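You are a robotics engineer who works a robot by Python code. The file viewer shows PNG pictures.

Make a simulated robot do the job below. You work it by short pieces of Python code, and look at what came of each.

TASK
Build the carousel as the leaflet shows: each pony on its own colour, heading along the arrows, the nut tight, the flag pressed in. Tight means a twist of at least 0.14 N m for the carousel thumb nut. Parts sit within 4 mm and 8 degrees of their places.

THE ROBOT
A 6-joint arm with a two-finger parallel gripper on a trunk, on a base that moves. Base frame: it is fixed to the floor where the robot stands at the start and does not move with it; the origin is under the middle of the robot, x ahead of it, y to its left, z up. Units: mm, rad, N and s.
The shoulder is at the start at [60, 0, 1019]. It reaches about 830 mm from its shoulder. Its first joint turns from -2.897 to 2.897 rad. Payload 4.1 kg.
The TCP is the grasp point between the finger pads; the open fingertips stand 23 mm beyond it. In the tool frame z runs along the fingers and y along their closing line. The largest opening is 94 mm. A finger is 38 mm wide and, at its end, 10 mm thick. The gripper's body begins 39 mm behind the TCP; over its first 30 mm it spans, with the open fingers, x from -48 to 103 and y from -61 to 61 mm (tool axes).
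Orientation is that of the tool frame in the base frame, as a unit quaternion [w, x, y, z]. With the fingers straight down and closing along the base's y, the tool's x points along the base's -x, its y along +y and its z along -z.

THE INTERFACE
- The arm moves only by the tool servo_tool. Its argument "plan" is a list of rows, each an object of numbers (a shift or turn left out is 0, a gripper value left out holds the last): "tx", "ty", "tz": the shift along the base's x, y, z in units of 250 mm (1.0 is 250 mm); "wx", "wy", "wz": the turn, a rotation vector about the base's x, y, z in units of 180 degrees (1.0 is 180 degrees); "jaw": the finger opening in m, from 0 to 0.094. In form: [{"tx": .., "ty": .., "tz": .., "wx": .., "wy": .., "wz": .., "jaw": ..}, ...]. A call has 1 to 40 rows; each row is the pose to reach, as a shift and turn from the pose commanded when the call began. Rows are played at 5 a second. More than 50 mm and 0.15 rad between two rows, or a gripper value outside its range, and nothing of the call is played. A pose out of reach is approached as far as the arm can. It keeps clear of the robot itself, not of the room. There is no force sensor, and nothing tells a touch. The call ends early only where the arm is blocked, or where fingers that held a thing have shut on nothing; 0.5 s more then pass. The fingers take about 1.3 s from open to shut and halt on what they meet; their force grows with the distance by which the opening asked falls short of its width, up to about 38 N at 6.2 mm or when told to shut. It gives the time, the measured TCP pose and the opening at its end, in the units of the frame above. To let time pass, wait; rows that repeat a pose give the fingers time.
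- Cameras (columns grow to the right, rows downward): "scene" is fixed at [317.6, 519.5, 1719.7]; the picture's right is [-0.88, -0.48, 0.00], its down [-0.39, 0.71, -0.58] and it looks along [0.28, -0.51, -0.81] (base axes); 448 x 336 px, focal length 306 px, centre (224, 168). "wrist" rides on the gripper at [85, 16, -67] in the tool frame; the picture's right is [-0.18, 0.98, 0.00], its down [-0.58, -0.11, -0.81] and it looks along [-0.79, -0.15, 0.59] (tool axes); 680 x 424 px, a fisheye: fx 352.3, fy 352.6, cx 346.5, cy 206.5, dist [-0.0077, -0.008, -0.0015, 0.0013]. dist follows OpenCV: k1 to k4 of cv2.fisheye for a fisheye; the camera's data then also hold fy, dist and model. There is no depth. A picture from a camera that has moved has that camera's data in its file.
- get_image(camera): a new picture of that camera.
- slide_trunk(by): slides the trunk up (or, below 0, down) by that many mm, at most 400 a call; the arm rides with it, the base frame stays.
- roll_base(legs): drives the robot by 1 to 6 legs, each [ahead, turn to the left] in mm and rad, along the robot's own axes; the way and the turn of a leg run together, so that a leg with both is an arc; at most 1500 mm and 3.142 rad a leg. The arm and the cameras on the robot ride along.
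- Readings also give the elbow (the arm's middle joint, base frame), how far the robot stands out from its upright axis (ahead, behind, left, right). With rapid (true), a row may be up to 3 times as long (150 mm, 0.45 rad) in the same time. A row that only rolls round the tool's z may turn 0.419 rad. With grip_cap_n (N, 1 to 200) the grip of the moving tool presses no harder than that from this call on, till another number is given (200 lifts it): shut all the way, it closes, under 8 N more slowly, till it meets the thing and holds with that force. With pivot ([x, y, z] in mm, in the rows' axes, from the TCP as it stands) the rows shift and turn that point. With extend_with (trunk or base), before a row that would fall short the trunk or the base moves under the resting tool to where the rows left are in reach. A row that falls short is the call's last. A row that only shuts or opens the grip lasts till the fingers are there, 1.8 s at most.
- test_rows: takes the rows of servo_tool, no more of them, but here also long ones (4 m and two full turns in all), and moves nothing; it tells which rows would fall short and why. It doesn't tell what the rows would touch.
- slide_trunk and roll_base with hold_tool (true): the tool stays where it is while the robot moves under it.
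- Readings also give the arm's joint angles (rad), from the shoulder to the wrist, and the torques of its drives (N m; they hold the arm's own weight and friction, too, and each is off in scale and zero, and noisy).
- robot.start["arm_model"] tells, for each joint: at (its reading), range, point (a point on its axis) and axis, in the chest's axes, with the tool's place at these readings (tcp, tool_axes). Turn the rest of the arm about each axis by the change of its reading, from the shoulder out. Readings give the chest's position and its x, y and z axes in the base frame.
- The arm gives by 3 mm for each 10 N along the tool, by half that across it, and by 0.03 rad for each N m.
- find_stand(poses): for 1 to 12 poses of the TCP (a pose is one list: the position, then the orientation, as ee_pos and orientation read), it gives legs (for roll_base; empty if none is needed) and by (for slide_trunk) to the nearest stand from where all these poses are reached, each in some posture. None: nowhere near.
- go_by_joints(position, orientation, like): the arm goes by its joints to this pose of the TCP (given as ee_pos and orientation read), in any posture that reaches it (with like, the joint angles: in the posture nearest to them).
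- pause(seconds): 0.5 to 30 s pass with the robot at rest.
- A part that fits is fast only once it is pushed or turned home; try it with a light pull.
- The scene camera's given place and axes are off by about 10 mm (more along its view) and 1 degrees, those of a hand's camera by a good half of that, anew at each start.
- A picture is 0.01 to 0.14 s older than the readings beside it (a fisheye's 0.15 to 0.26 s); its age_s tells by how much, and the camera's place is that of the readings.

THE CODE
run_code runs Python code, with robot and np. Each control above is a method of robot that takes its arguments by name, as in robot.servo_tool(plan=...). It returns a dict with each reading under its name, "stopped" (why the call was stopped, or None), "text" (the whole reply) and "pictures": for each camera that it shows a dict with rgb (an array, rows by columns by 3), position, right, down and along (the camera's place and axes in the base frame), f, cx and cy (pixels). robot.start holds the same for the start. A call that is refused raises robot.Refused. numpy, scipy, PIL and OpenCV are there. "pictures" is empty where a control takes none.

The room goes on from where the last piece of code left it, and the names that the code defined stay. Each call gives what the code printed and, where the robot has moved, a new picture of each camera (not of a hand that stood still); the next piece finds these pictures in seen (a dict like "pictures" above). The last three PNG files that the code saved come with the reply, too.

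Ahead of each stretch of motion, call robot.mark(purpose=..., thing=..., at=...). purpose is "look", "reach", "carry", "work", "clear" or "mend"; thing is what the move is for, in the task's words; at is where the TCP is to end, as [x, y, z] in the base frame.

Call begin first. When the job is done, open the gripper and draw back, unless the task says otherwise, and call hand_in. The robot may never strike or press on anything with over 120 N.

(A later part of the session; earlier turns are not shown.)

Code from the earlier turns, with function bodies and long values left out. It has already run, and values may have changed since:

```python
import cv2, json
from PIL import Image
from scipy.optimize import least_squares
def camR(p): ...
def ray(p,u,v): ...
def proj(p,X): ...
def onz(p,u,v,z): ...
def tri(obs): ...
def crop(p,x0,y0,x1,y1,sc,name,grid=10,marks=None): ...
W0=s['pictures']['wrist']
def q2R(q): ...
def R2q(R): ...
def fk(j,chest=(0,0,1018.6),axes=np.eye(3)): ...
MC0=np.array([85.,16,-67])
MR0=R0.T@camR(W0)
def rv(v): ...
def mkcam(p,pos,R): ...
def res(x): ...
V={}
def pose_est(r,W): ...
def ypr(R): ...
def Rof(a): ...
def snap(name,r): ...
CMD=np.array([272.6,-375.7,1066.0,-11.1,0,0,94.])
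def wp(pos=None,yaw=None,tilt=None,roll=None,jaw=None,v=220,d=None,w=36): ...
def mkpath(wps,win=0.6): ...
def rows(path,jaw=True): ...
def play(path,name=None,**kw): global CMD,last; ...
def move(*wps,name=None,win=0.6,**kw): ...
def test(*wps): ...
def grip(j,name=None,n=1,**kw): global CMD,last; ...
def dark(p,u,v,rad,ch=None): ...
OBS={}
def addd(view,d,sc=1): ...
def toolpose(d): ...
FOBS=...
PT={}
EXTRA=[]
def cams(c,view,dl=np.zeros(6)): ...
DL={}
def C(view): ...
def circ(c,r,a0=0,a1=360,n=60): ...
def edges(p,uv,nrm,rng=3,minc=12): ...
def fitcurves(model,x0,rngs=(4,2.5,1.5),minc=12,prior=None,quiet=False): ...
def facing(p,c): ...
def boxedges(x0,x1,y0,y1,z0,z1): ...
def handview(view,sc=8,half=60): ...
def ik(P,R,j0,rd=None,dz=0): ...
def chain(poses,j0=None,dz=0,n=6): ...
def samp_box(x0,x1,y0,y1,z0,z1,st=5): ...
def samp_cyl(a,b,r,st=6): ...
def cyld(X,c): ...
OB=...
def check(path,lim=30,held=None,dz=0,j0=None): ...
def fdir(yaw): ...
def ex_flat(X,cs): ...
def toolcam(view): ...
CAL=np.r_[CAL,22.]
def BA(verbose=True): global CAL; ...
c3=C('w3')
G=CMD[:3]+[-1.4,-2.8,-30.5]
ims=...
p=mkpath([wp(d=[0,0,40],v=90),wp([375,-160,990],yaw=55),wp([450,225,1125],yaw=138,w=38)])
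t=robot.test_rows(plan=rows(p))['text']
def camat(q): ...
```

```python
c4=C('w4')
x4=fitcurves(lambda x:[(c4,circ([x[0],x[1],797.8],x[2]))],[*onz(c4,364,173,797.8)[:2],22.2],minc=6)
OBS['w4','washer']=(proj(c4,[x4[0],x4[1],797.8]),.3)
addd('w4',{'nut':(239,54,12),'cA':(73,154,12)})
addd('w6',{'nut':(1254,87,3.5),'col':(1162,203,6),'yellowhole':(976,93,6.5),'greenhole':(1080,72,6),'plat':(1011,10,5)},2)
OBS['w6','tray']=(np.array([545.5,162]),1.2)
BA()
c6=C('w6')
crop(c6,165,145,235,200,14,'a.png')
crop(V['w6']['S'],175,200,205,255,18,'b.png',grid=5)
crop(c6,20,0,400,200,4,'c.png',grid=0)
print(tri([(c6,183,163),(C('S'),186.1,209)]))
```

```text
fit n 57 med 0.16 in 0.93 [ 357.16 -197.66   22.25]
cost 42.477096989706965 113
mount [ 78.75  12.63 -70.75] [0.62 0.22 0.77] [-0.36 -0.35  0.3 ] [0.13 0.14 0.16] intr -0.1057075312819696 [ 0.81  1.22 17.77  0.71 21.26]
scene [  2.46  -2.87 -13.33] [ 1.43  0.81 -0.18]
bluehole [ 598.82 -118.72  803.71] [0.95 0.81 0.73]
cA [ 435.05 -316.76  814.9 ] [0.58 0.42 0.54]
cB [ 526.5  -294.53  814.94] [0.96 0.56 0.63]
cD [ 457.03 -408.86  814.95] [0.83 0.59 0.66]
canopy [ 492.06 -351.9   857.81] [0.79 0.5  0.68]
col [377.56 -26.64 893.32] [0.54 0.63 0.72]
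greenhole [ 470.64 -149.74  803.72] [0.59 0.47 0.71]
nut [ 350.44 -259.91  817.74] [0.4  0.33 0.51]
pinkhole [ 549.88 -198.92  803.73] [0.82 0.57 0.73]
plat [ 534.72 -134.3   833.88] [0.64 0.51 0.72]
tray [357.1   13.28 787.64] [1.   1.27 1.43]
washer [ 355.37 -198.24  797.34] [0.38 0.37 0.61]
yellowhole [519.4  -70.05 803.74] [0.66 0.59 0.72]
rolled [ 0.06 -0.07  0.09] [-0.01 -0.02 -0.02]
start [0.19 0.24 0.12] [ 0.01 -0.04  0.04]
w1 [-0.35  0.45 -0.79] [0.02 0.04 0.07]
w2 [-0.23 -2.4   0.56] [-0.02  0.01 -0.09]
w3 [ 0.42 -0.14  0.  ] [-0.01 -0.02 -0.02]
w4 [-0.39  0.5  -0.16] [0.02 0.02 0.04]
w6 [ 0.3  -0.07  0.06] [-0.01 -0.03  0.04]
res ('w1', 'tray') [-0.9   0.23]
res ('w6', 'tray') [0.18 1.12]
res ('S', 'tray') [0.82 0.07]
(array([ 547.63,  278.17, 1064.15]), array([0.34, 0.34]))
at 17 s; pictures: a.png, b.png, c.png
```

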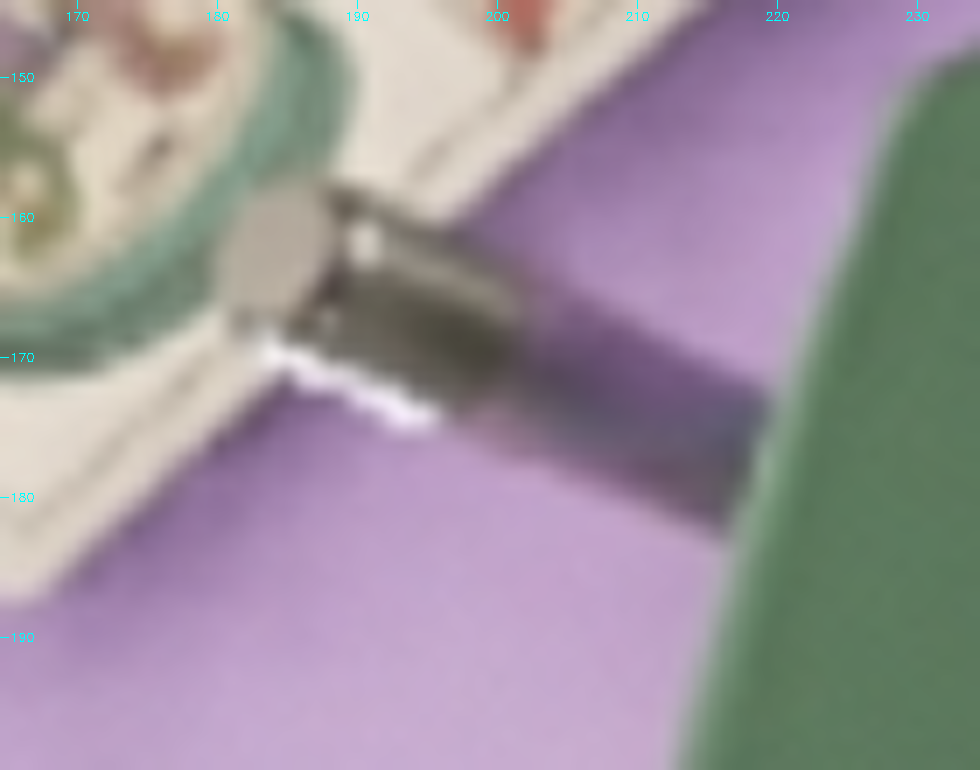

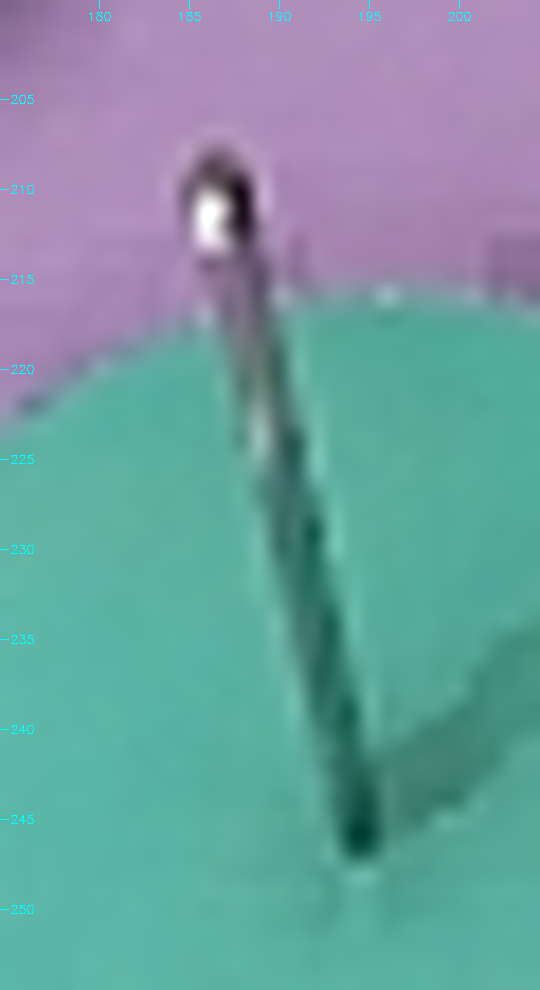

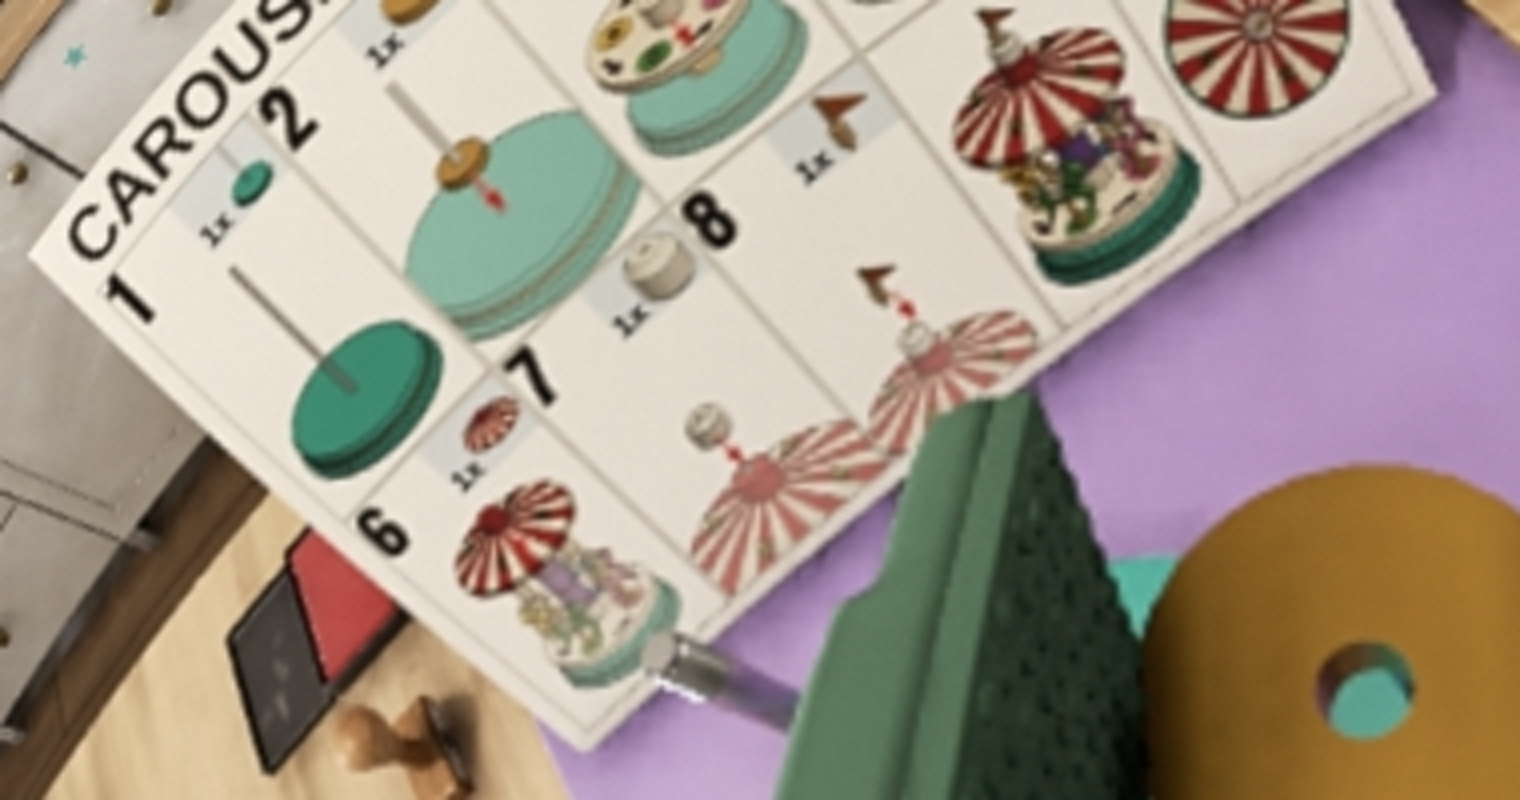

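```python
DL['w5']=DL['w4'].copy(); c5=C('w5')
def hcirc(c,ax,r,a0,a1,n=40,ref=None):
    ax=np.array(ax,float); ax/=np.linalg.norm(ax); v=np.array([0,1.,0]) if ref is None else np.array(ref,float); v=v-ax*(v@ax); v/=np.linalg.norm(v); u=np.cross(v,ax)
    a=np.radians(np.linspace(a0,a1,n)); return np.array(c)+r*(np.outer(np.cos(a),u)+np.outer(np.sin(a),v))
upW=c5['R'].T@[0,0,1.]
rw=fitcurves(lambda x:[(C('w4'),circ([x[0],x[1],PT['washer'][2]],x[2]))],[*PT['washer'][:2],22.2],minc=6)[2]
h0=c5['R'].T@(onz(c5,361,172,PT['washer'][2])-c5['P']); print(h0,upW)
def washer_in_hand(v):
    T=toolcam(v); return fitcurves(lambda x:[(T,hcirc(x,upW,rw,-60,60)),(T,hcirc(x,upW,rw,120,240))],h0,rngs=(2,1.2,1),minc=6)
hw5=washer_in_hand('w5'); hw6=washer_in_hand('w6')
OBS['w6','tip']=(np.array([184,162]),.5); OBS['S','tip']=(np.array([186.3,209]),.4)
tip=tri([(C(v),*OBS[v,'tip'][0]) for v in ('w6','S')])[0]; print(tip)
Rr=Rof([138,-63.1,0])
tgt=tip+[0,0,9.4+12]-Rr@hw6-28*fdir(138)
p=mkpath([wp(tgt,tilt=-63.1,v=150)]); check(p)
robot.mark(purpose='carry',thing='carousel washer',at=[542,283,845])
play(p,'w7'); c7=C('w7')
crop(c7,290,70,440,245,6,'a.png',marks=proj(c7,np.vstack([circ(tip,3.2,n=13),(hcirc(hw6,upW,rw,0,360)@c7['R'].T+c7['P'])])))
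```

```text
fit n 57 med 0.16 in 0.95 [ 355.43 -198.26   22.14]
[-15.19   0.08  13.89] [ 0.89 -0.   -0.45]
  fit n 71 med 0.13 in 0.97 [-15.28  -0.11  14.11]
  fit n 70 med 0.12 in 0.97 [-15.72  -0.11  14.47]
[ 547.66  277.57 1063.58]
rows 7 joint margin 0.49 max step 0.11 end j [-1.16  0.51  1.43 -1.09  1.51 -1.19]
  {('fing', 'axle'): (18.9, 6)}
w7 stopped None width 40.5 clock 18.5
 cmd [ 522.47  300.09 1105.54  138.    -63.1     0.      0.  ]
 ee  [ 523.2  300.5 1105. ] [137.79 -63.06  -0.17]
 fk  [ 523.05  301.04 1105.22] [137.72 -63.08  -0.13]
 cam [ 521.92  301.14 1105.38] [137.71 -63.01  -0.22]
 j [-1.161, 0.518, 0.0, 1.419, -1.087, 1.517, -1.185] tq [-0.04, -17.49, -0.51, -6.41, -1.32, 0.67, 0.24] chest [55.3, -4.1, 1018.8]
at 19 s; pictures: scene, wrist, a.png
```

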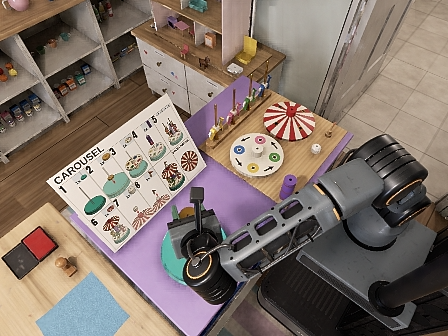

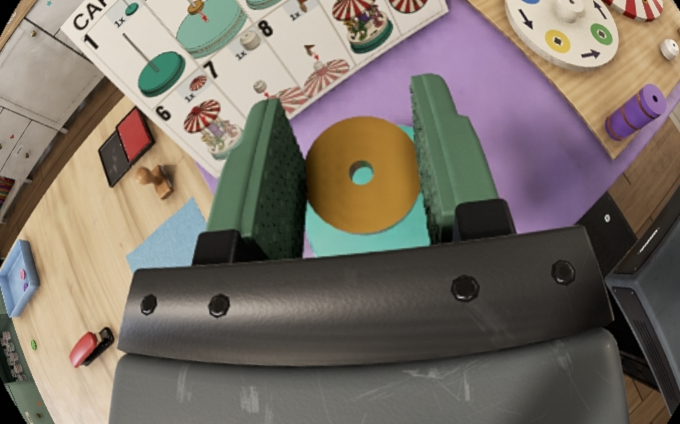

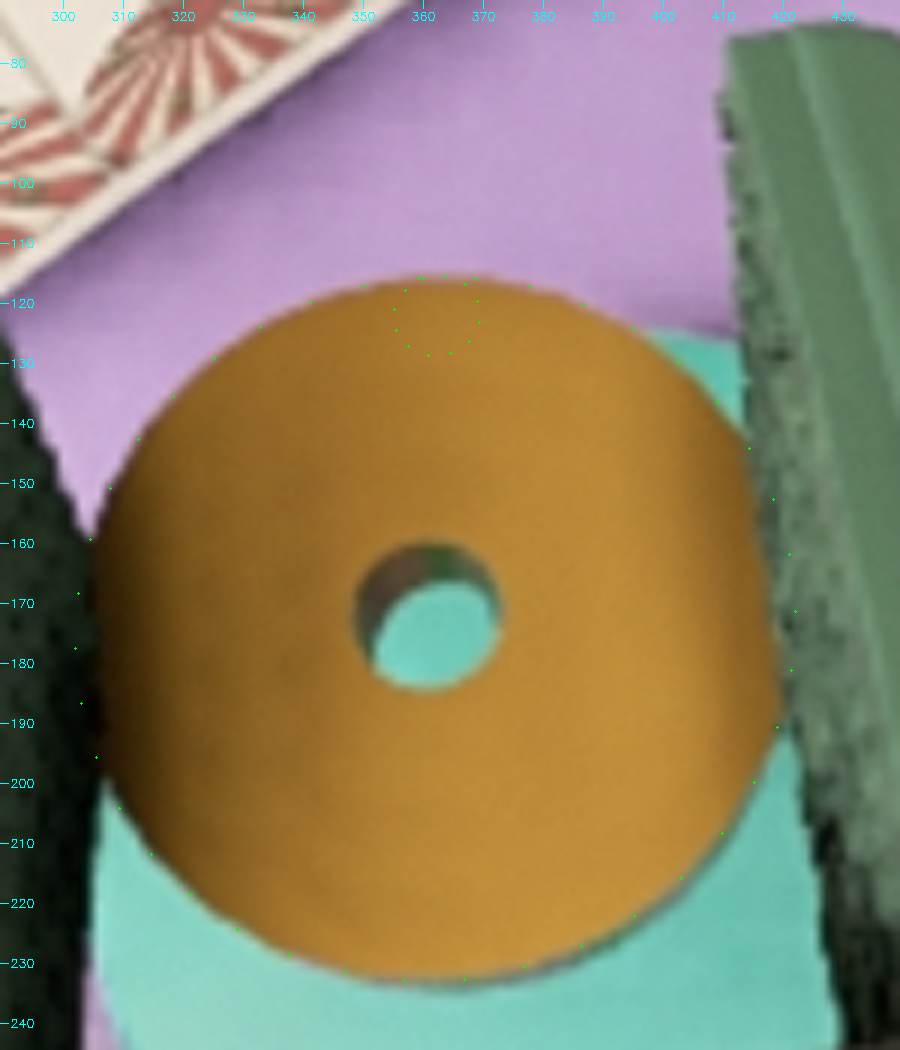

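```python
def autoadd(view,names,radmm=4.4):
    c=C(view)
    for k in names:
        uv=proj(c,PT[k]); rad=max(3,1.65*radmm*352/np.linalg.norm(PT[k]-c['position']))
        if not(rad<uv[0]<680-rad and rad*.8<uv[1]<424): print('out',k); continue
        u=dark(c,*uv,rad); print(view,k,uv,u-uv,round(rad,1))
        if np.linalg.norm(u-uv)<4: OBS[view,k]=(u,.35)
autoadd('w7',['col','yellowhole','greenhole','bluehole'])
BA(False); c7=C('w7'); tip=PT['tip']; print(tip,DL['w7'][:3],DL['w6'][:3])
hw7=washer_in_hand('w7')
hc=c7['P']+c7['R']@hw7; mid=hc-[0,0,4.7]; d=mid-c7['position']
want=mid+d*(-(4.7+8)/d[2]); sh=tip-want; print(sh)
move(wp(d=sh,v=60),name='w8'); c8=C('w8')
crop(c8,340,152,384,196,20,'a.png',grid=5,marks=proj(c8,np.vstack([circ(tip,3.2,n=13),(hcirc(hw7,upW,4.5,0,360)@c8['R'].T+c8['P'])])))
```

```text
w7 col [655.06  97.78] [-0.44  0.45] 5.4
w7 yellowhole [557.75  40.23] [-0.51  0.47] 4.6
w7 greenhole [601.39  33.27] [-0.3   0.46] 4.2
out bluehole
cost 43.07947783974237 120
mount [ 78.68  12.6  -70.73] [0.61 0.22 0.76] [-0.36 -0.36  0.28] [0.13 0.14 0.15] intr -0.1421430910675694 [ 0.81  1.26 17.76  0.7  21.22]
scene [  2.54  -2.04 -13.16] [ 1.4   0.82 -0.16]
res ('f', 93.9) [-0.83  0.5  -0.37  1.55  0.3   0.06 -0.45 -2.  ]
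res ('w1', 'tray') [-0.92  0.25]
res ('w6', 'tray') [0.19 1.18]
res ('S', 'tray') [0.83 0.07]
[ 547.9   277.89 1063.06] [-0.02 -0.12  0.12] [ 0.32  0.06 -0.03]
  fit n 74 med 0.14 in 1.0 [-15.78  -0.1   14.45]
[ 17.42 -17.91  -4.26]
w8 stopped None width 40.5 clock 20.0
 cmd [ 539.89  282.18 1101.28  138.    -63.1     0.      0.  ]
 ee  [ 539.8  280.8 1100.1] [137.92 -63.09   0.03]
 fk  [ 540.22  281.79 1100.09] [137.8  -63.15  -0.19]
 cam [ 538.93  282.33 1098.31] [137.78 -63.13  -0.12]
 j [-1.112, 0.504, 0.0, 1.457, -1.107, 1.464, -1.185] tq [0.06, -16.89, -0.13, -6.79, -1.25, 0.66, 0.22] chest [55.3, -4.2, 1018.7]
at 20 s; pictures: scene, wrist, a.png
```

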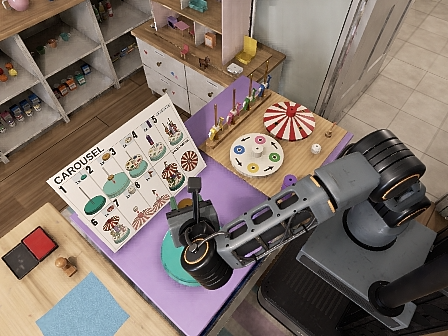

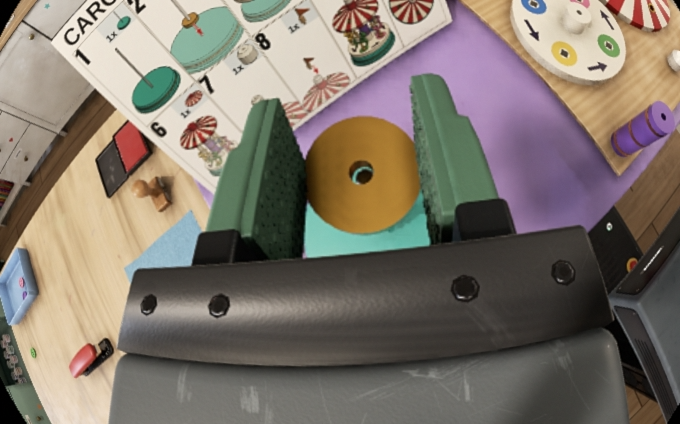

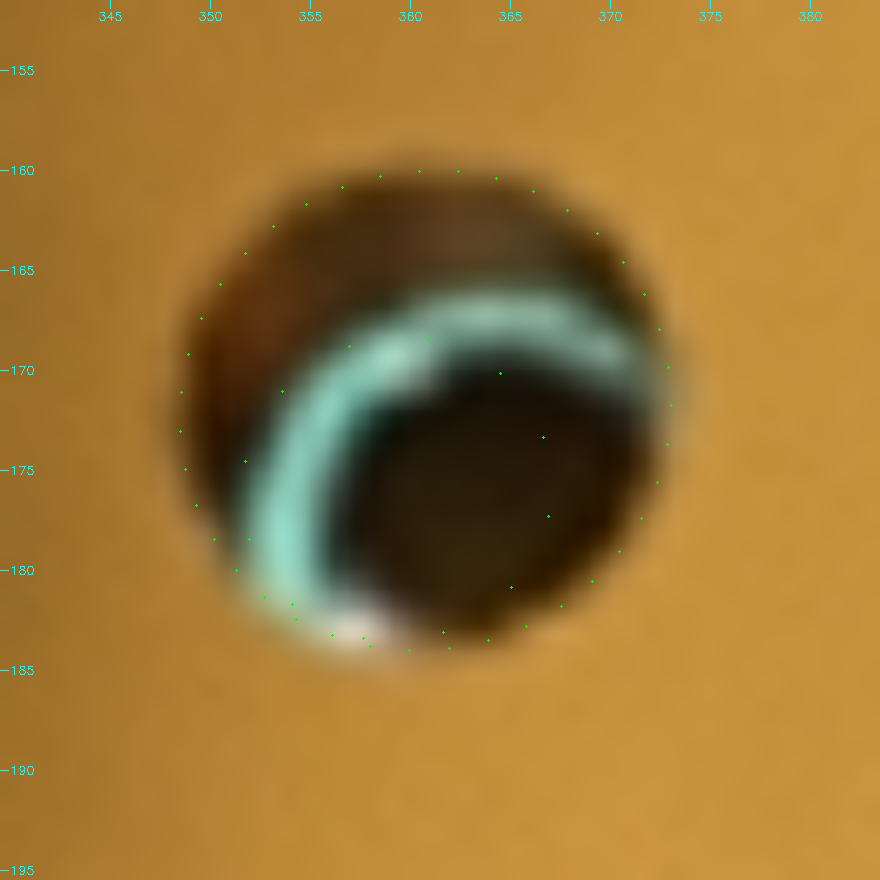

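```python
autoadd('w8',['col','yellowhole','greenhole','plat'])
a=facing(c8,tip)+180
xt=fitcurves(lambda x:[(c8,circ([x[0],x[1],tip[2]-1],x[2],a-75,a+75))],[*onz(c8,365,178.7,tip[2]-1)[:2],4],rngs=(1.2,1,1),prior=lambda x:(x[2]-4)*5)
OBS['w8','tip']=(proj(c8,[xt[0],xt[1],tip[2]]),.5)
BA(False); c8=C('w8'); tip=PT['tip']; print(tip,DL['w8'][:3],DL['w6'][:3])
hw8=washer_in_hand('w8'); hc=c8['P']+c8['R']@hw8; print('washer top',hc,'axis',c8['R']@upW*100)
c7=C('w7'); hc7=c7['P']+c7['R']@hw8
xb=fitcurves(lambda x:[(c7,circ([x[0],x[1],hc7[2]-9.4],4.5,a-65,a+65))],hc7[:2],rngs=(2,1.5,1)); print('bottom rim - top',xb-hc7[:2])
c5=C('w5'); hc5=c5['P']+c5['R']@hw8; a5=facing(c5,hc5)+180
xb5=fitcurves(lambda x:[(c5,circ([x[0],x[1],hc5[2]-9.4],4.5,a5-65,a5+65))],hc5[:2],rngs=(2,1.5,1),minc=5); print('on tray',xb5-hc5[:2])
print('tip - washer',tip-hc)
cs=C('S'); print('foot',[onz(cs,194.5,246.1,z) for z in (805,810,815,820)])
xs_=fitcurves(lambda x:[(cs,circ([tip[0]+x[2],tip[1]+x[2],x[0]],x[1]))],[813,103,0],rngs=(1.5,1,1))
crop(cs,150,195,245,295,10,'b.png',marks=proj(cs,circ([tip[0]+xs_[2],tip[1]+xs_[2],xs_[0]],xs_[1])))
```

```text
w8 col [662.43 116.95] [ 0.64 -0.69] 5.5
w8 yellowhole [563.01  53.51] [ 0.91 -0.51] 4.8
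w8 greenhole [607.42  45.61] [ 0.88 -0.3 ] 4.3
w8 plat [577.89  12.43] [ 0.82 -0.43] 4.5
  fit n 61 med 0.11 in 0.95 [545.84 277.07   3.87]
cost 46.371232181615646 130
mount [ 78.84  12.6  -70.72] [0.61 0.21 0.74] [-0.37 -0.33  0.26] [0.13 0.14 0.15] intr -0.08508667398500495 [ 0.83  0.99 17.79  0.73 21.35]
scene [  0.2   -4.48 -14.77] [ 1.44  0.71 -0.11]
res ('f', 93.9) [-0.86  0.52 -0.41  1.57  0.33  0.02 -0.44 -2.02]
res ('w1', 'tray') [-0.9   0.23]
res ('w6', 'tray') [0.19 1.02]
res ('S', 'tray') [0.81 0.12]
[ 545.53  277.33 1065.62] [ 0.24  0.09 -0.16] [0.1  0.08 0.03]
  fit n 77 med 0.12 in 0.97 [-15.63  -0.06  14.42]
washer top [ 544.48  277.98 1079.11] axis [  0.22  -0.01 100.  ]
  fit n 60 med 0.19 in 1.0 [527.18 296.92]
bottom rim - top [0.06 0.04]
  fit n 59 med 0.21 in 0.95 [ 356.5  -198.11]
on tray [0.03 0.03]
tip - washer [  1.05  -0.65 -13.5 ]
foot [array([550.28, 274.25, 805.  ]), array([548.99, 275.58, 810.  ]), array([547.69, 276.92, 815.  ]), array([546.4 , 278.26, 820.  ])]
  fit n 48 med 0.22 in 0.81 [810.9  102.23   1.22]
at 20 s; pictures: b.png
```

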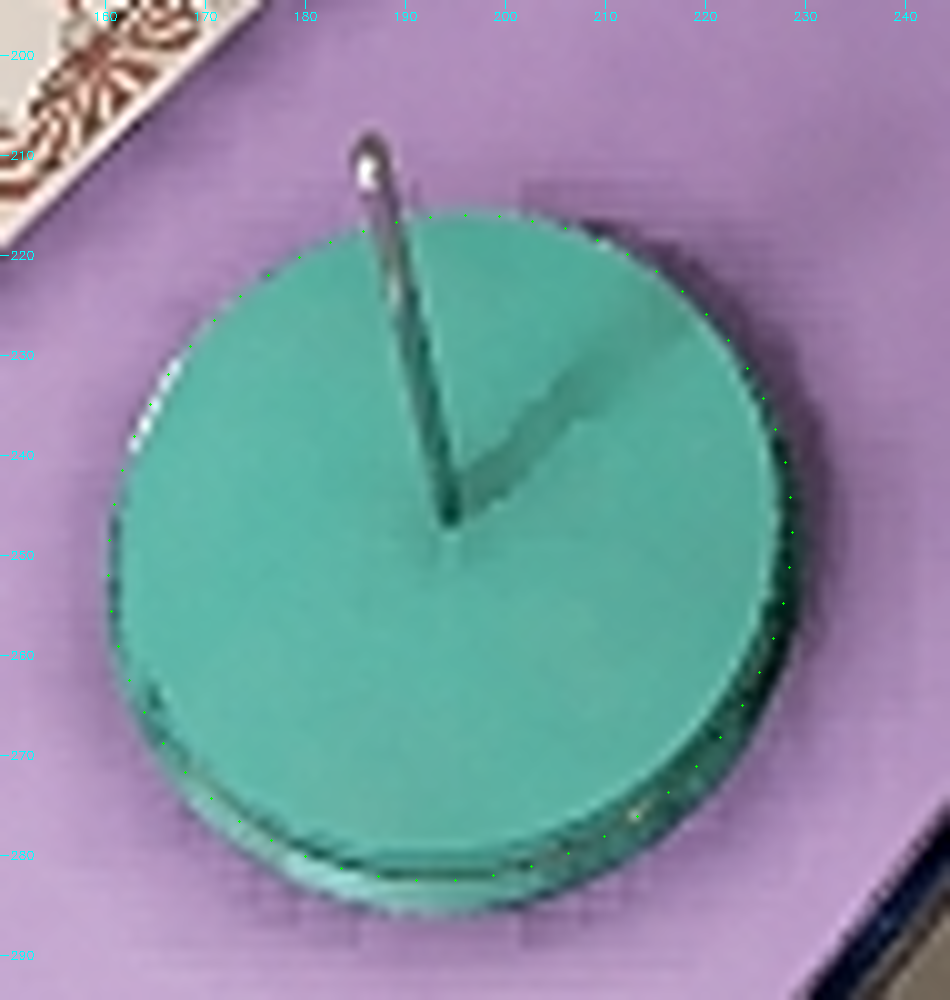

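```python
move(wp(d=[1.1,-0.65,-2],v=10),wp(d=[0,0,-7],v=15),name='w9',win=.4); c9=C('w9')
hw9=washer_in_hand('w9'); print(c9['P']+c9['R']@hw9)
crop(c9,340,152,384,196,20,'a.png',grid=5,marks=proj(c9,np.vstack([circ(tip,3.2,n=13),(hcirc(hw8,upW,4.5,0,360)@c9['R'].T+c9['P'])])))
```

```text
w9 stopped None width 40.5 clock 21.6
 cmd [ 540.99  281.53 1092.28  138.    -63.1     0.      0.  ]
 ee  [ 541.6  281.6 1090.6] [137.92 -63.09   0.03]
 fk  [ 542.44  281.55 1091.23] [137.72 -63.06  -0.11]
 cam [ 540.7  281.  1092. ] [137.74 -63.09  -0.16]
 j [-1.108, 0.517, 0.0, 1.463, -1.108, 1.454, -1.169] tq [-0.15, -16.26, -0.13, -6.82, -1.2, 0.74, 0.21] chest [55.4, -4.1, 1018.7]
  fit n 76 med 0.11 in 0.96 [-15.6   -0.06  14.39]
[ 546.25  277.64 1070.83]
at 22 s; pictures: scene, wrist, a.png
```

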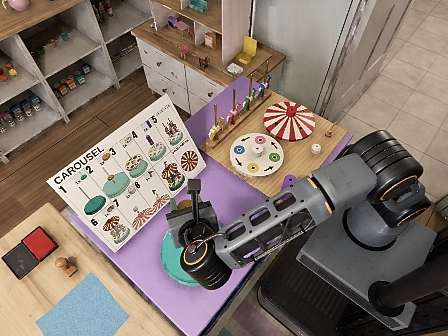

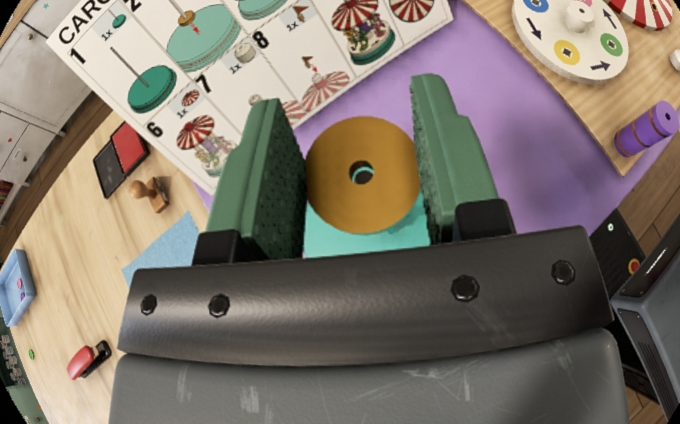

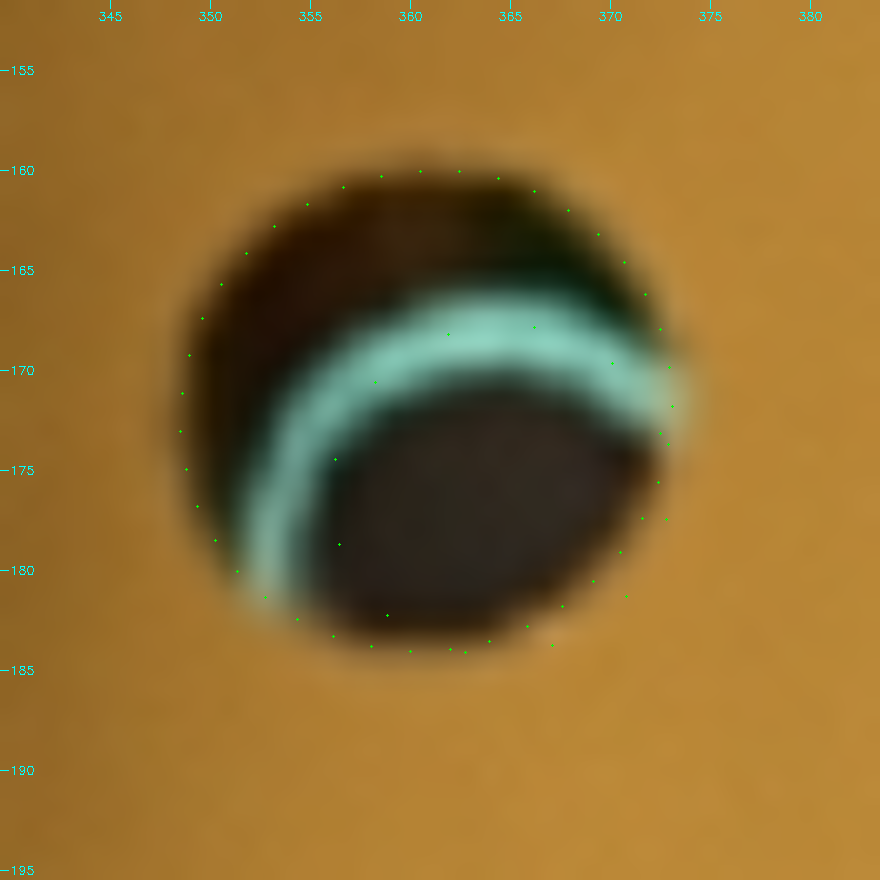

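```python
autoadd('w9',['col','yellowhole','greenhole','plat'])
BA(False)
for v in ('w8','w9'):
    c=C(v); hc=c['P']+c['R']@hw8; print(v,'washer',hc,'cam',c['position'],DL[v][:3])
    for z in (1064.5,1061,1058):
        xt=fitcurves(lambda x:[(c,circ([x[0],x[1],z],x[2],a-65,a+65))],[*onz(c,364.8,179.5,z)[:2],4],rngs=(1.4,1,1))
c6=C('w6'); tip=PT['tip']
mk=np.vstack([circ(tip,3.2,n=25),circ(tip-[0,0,1],4,n=25),circ(tip-[0,0,20],4,n=25),circ(tip-[0,0,40],4,n=25)])
crop(c6,170,148,225,190,20,'a.png',marks=proj(c6,mk))
ims=[cv2.resize((255*(V[v]['W']['rgb'][155:190,343:378]/255.)**.45).astype(np.uint8),None,fx=20,fy=20,interpolation=cv2.INTER_CUBIC) for v in ('w8','w9')]
Image.fromarray(np.hstack(ims)).save('b.png')
```

```text
w9 col [667.37 115.  ] [-0.05  1.13] 5.6
w9 yellowhole [566.16  50.84] [0.29 1.01] 4.8
w9 greenhole [610.65  43.14] [0.08 0.82] 4.3
w9 plat [580.94   9.42] [0.45 0.96] 4.6
cost 48.230968180529196 138
mount [ 78.87  12.58 -70.61] [0.6  0.21 0.74] [-0.36 -0.34  0.24] [0.13 0.14 0.15] intr -0.08479098676259175 [ 0.83  1.06 17.79  0.74 21.47]
scene [  0.48  -4.49 -15.01] [ 1.43  0.74 -0.1 ]
res ('f', 93.9) [-0.85  0.59 -0.45  1.63  0.32 -0.04 -0.47 -2.05]
res ('w1', 'tray') [-0.91  0.23]
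res ('w6', 'tray') [0.2  1.03]
res ('S', 'tray') [0.81 0.13]
w8 washer [ 544.38  278.04 1079.06] cam [ 511.22  290.61 1201.79] [ 0.14  0.14 -0.21]
  fit n 60 med 0.11 in 0.97 [545.47 277.34   3.76]
  fit n 60 med 0.11 in 0.97 [546.34 277.     3.85]
  fit n 60 med 0.15 in 0.97 [547.09 276.72   3.94]
w9 washer [ 546.55  277.44 1070.98] cam [ 513.47  290.22 1193.71] [ 0.28 -0.18  0.19]
  fit n 60 med 0.12 in 1.0 [545.37 278.09   3.84]
  fit n 60 med 0.12 in 1.0 [546.24 277.76   3.94]
  fit n 60 med 0.1 in 0.97 [546.97 277.48   4.04]
at 22 s; pictures: a.png, b.png
```

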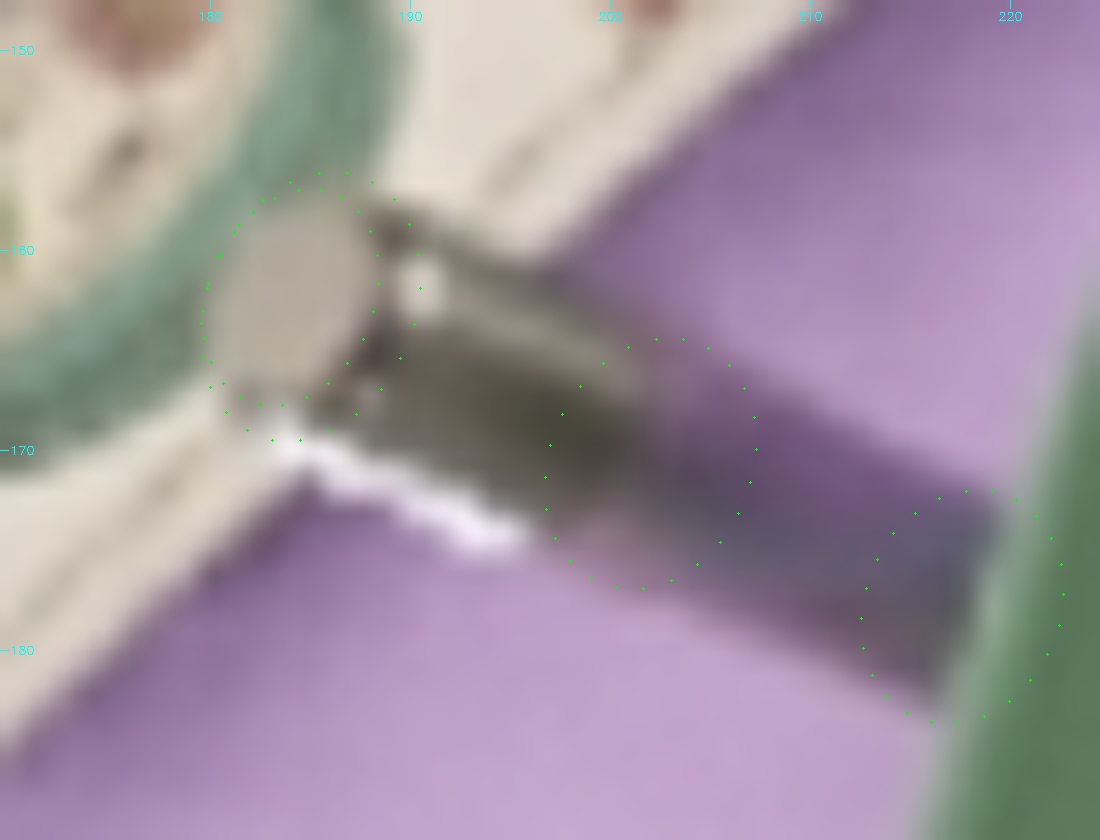

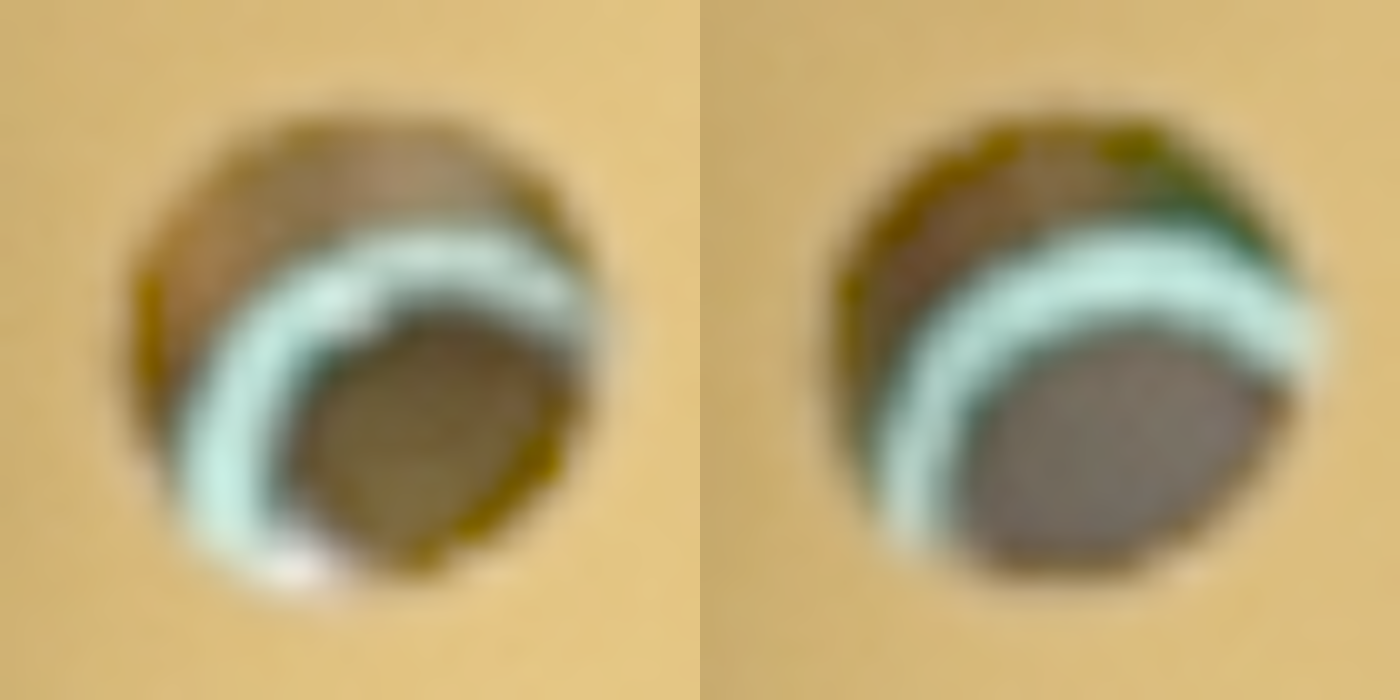

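```python
move(wp(d=[-0.8,0.3,-0.7],v=6),wp(d=[0,0,-9],v=15),name='w10',win=.4); c=C('w10')
h=washer_in_hand('w10'); print(c['P']+c['R']@h)
crop((255*(c['rgb']/255.)**.6).astype(np.uint8),335,140,385,196,18,'a.png',grid=5,marks=proj(c,np.vstack([circ(tip,2.7,n=13),(hcirc(hw8,upW,4.5,0,360)@c['R'].T+c['P'])])))
```

```text
w10 stopped None width 40.5 clock 22.9
 cmd [ 540.19  281.83 1082.58  138.    -63.1     0.      0.  ]
 ee  [ 541.   280.3 1081.7] [137.74 -63.15  -0.25]
 fk  [ 541.5   281.32 1081.31] [137.79 -63.22  -0.19]
 cam [ 540.28  280.84 1080.75] [137.97 -63.22  -0.15]
 j [-1.11, 0.524, 0.0, 1.484, -1.114, 1.442, -1.143] tq [-0.48, -16.45, 0.07, -6.32, -0.79, 1.06, 0.1] chest [55.5, -4.2, 1018.7]
  fit n 77 med 0.18 in 0.99 [-15.65  -0.05  14.56]
[ 545.62  277.1  1060.74]
at 23 s; pictures: scene, wrist, a.png
```

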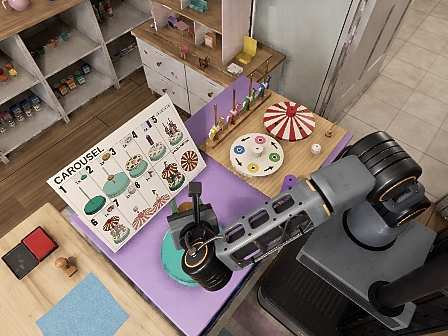

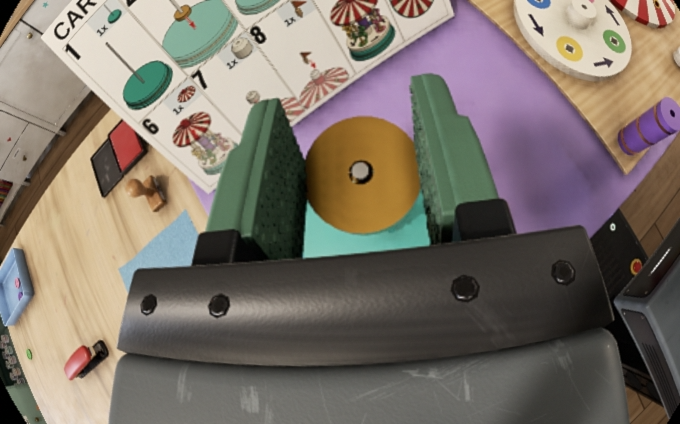

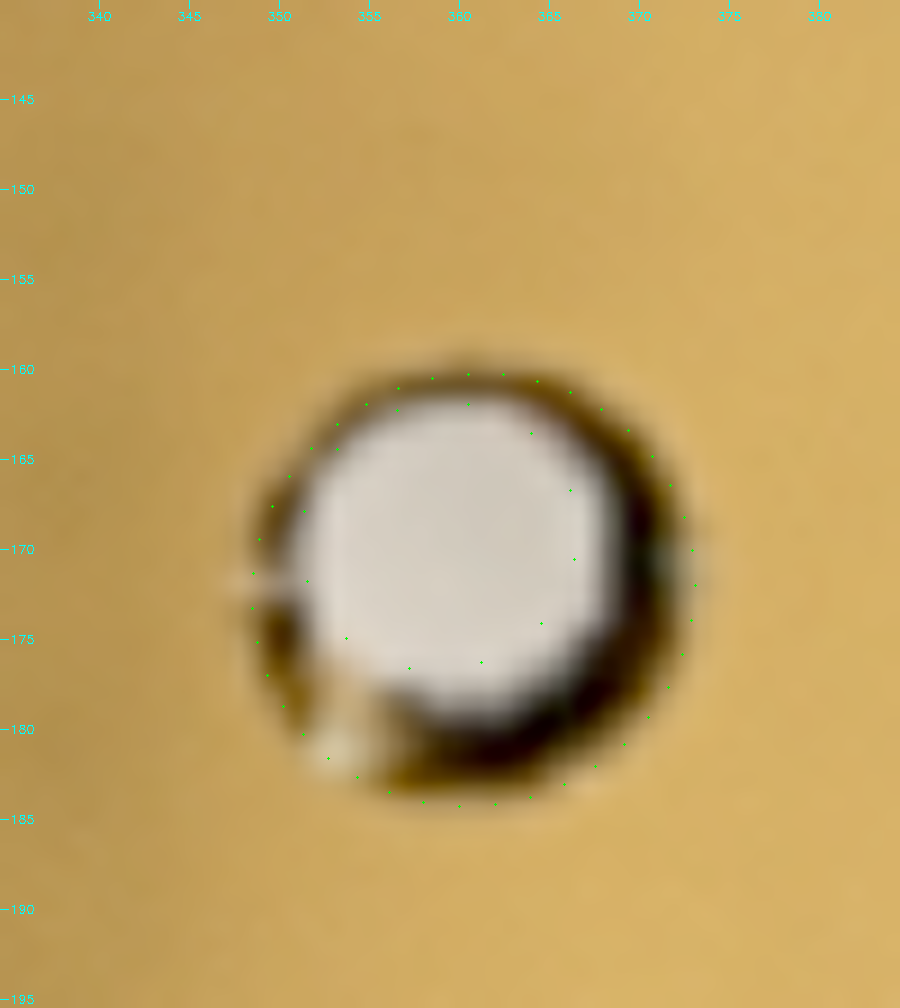

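```python
cs=C('S'); c=C('w10')
def tm(c,X): return np.atleast_2d(X)@c['R'].T+c['P']
mk=proj(cs,np.vstack([tm(c,[[98,0,-63],[98,32,-63],[115,0,-76],[115,36,-76]]),[[545.6,277.5,z] for z in (1063,1190,1200,1210,1220)]]))
crop((255*(V['w10']['S']['rgb']/255.)**.6).astype(np.uint8),160,170,230,240,14,'a.png',marks=mk)
AX=np.array([545.7,277.6])
xs_=fitcurves(lambda x:[(cs,circ([AX[0]+x[2],AX[1]+x[2],x[0]],x[1]))],[821,99.5,.8],rngs=(.8,.8,.8))
crop(cs,150,195,245,295,10,'b.png',marks=proj(cs,circ([AX[0]+xs_[2],AX[1]+xs_[2],xs_[0]],xs_[1])))
ims=[]
for v in ('w6','w7'):
    crop(C(v),285,110,445,265,5,'t.png',marks=proj(C(v),circ([*AX,820],100,n=120))); ims.append(np.array(Image.open('t.png')))
Image.fromarray(np.hstack(ims)).save('c.png')
import os; os.remove('t.png')
```

```text
fit n 55 med 0.18 in 0.96 [821.92  98.27   1.19]
at 23 s; pictures: a.png, b.png, c.png
```

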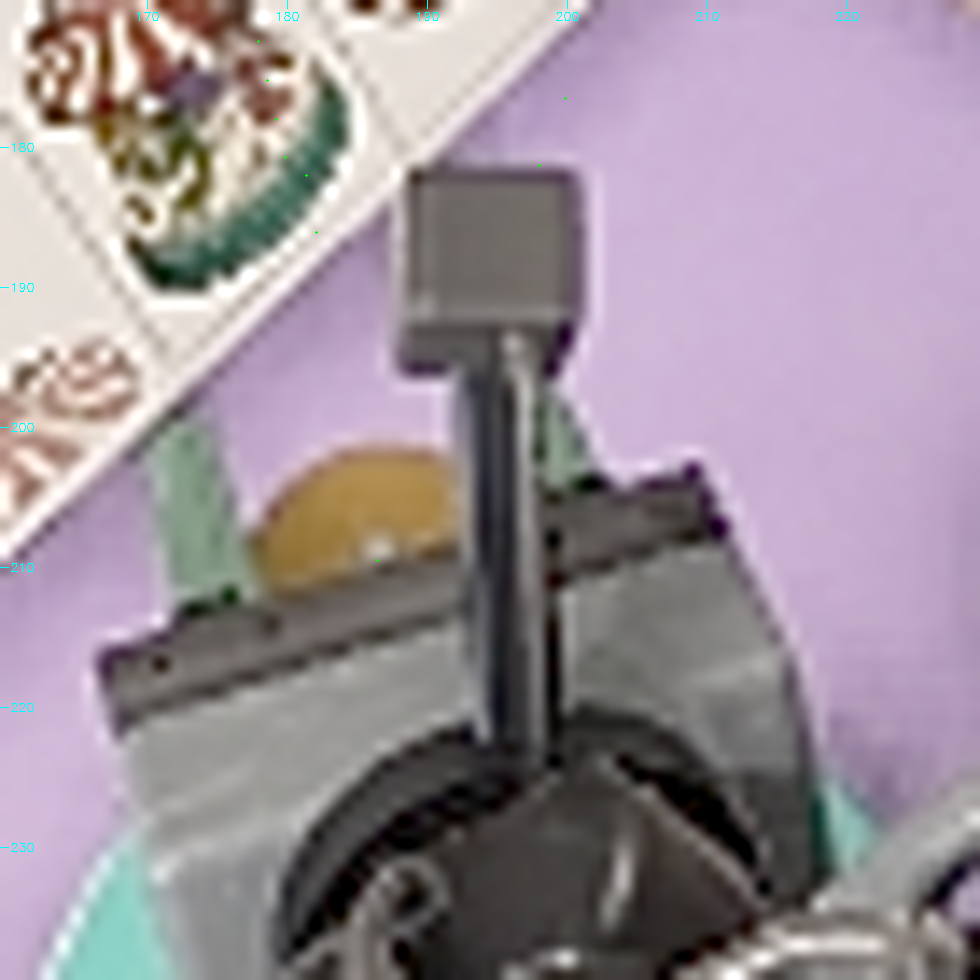

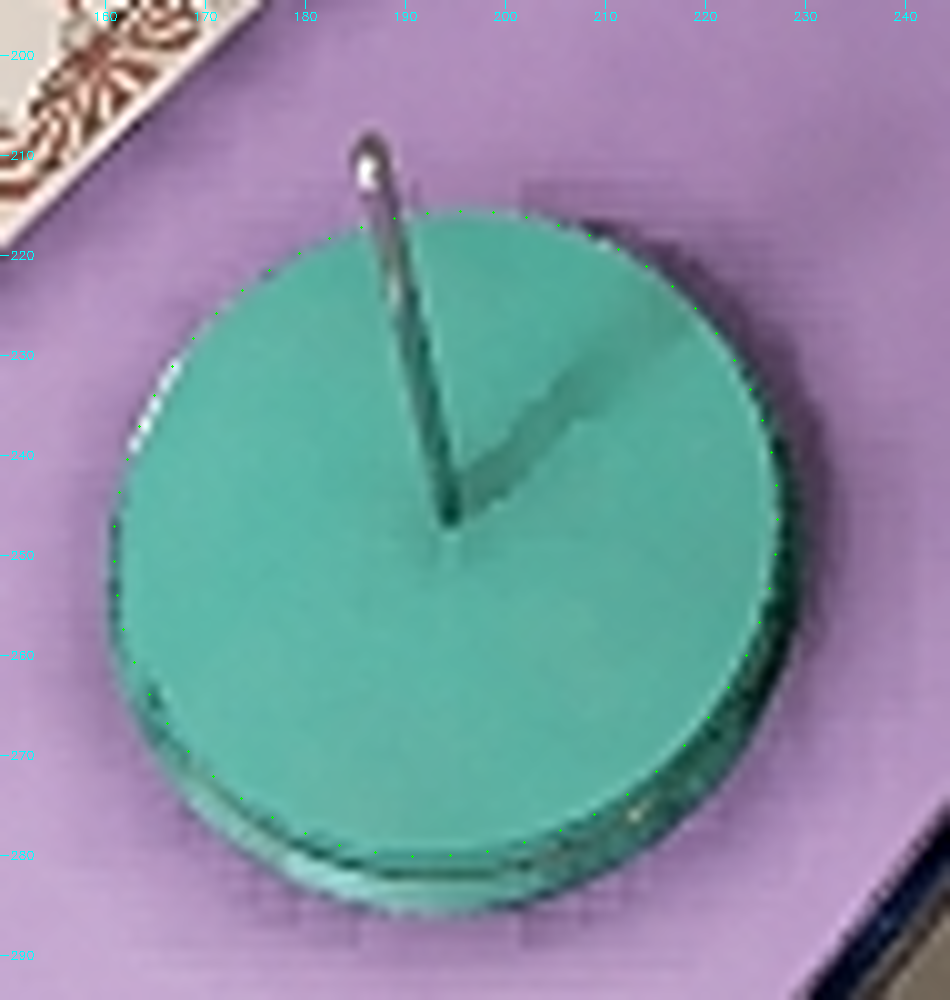

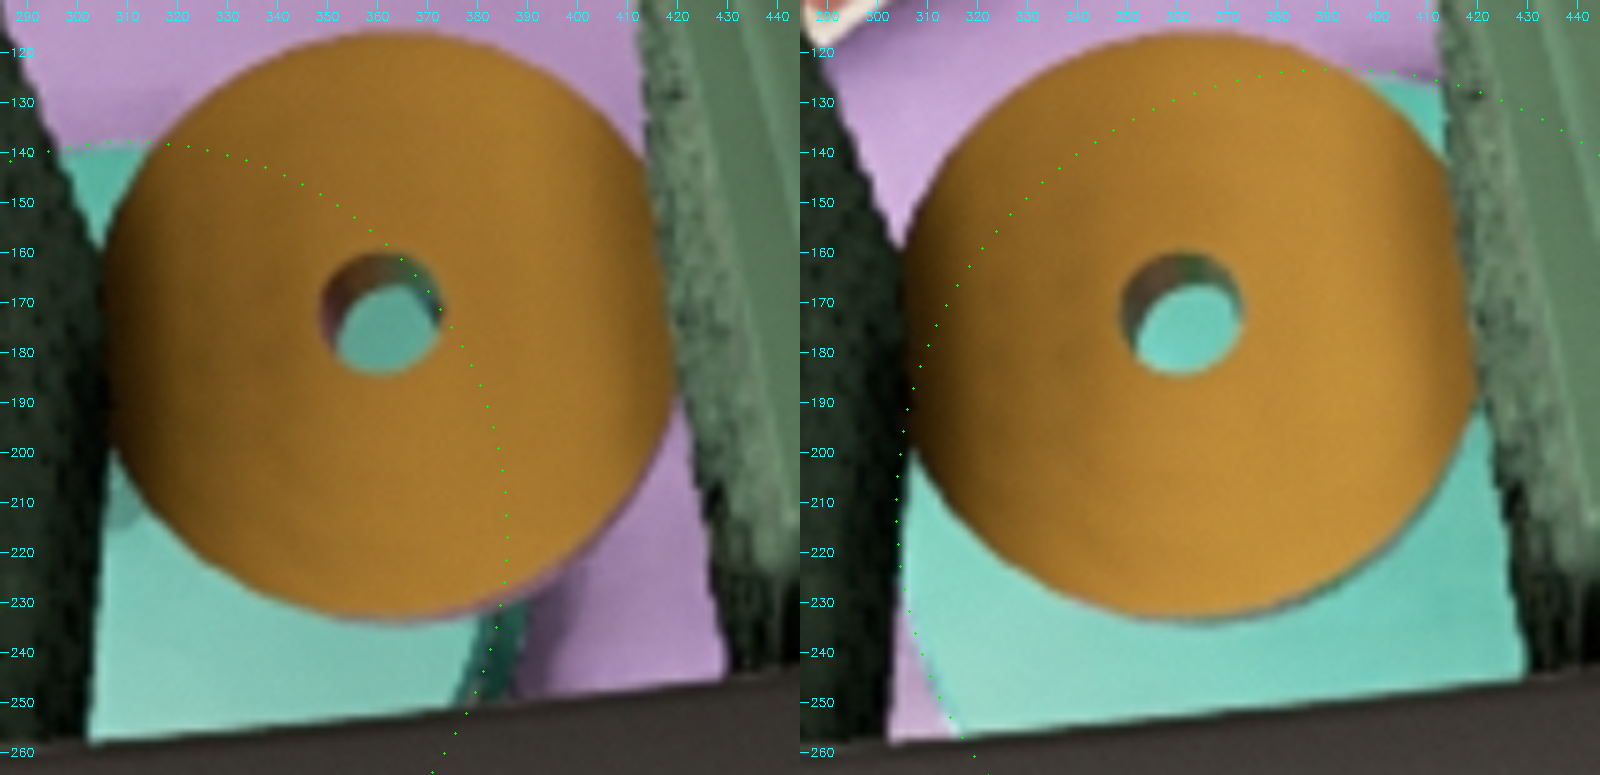

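```python
OB['axle']=(545.7,277.6,821,1064,4); OB['base']=(545.7,277.6,783,821,102)
p=mkpath([wp(d=[0,0,-218],v=70)]); check(p)
play(p,'w11'); c=C('w11')
h=washer_in_hand('w11'); print(c['P']+c['R']@hw8)
crop(c,0,0,680,300,2,'a.png',grid=40,marks=proj(c,circ([*AX,821],98.3,n=120)))
```

```text
rows 19 joint margin 0.57 max step 0.03 end j [-1.11  0.9   1.56 -1.21  1.26 -0.72]
  {('fing', 'axle'): (-3.5, 3), ('body', 'axle'): (24.7, 18), ('cam', 'axle'): (3.1, 18), ('conn', 'base'): (19.8, 18), ('fing', 'base'): (16.2, 18)}
w11 stopped None width 40.5 clock 27.0
 cmd [540.19 281.83 864.58 138.   -63.1    0.     0.  ]
 ee  [542.1 280.5 862.2] [137.42 -63.27  -0.5 ]
 fk  [541.13 281.   862.57] [137.59 -63.2   -0.39]
 cam [539.99 280.73 861.92] [137.56 -63.08  -0.35]
 j [-1.11, 0.908, 0.0, 1.557, -1.21, 1.257, -0.712] tq [-0.23, -17.97, -0.23, -3.87, -0.22, 1.35, 0.1] chest [55.5, -4.1, 1018.8]
  fit n 72 med 0.2 in 0.92 [-15.34   0.04  14.3 ]
[545.5  277.04 841.91]
at 27 s; pictures: scene, wrist, a.png
```

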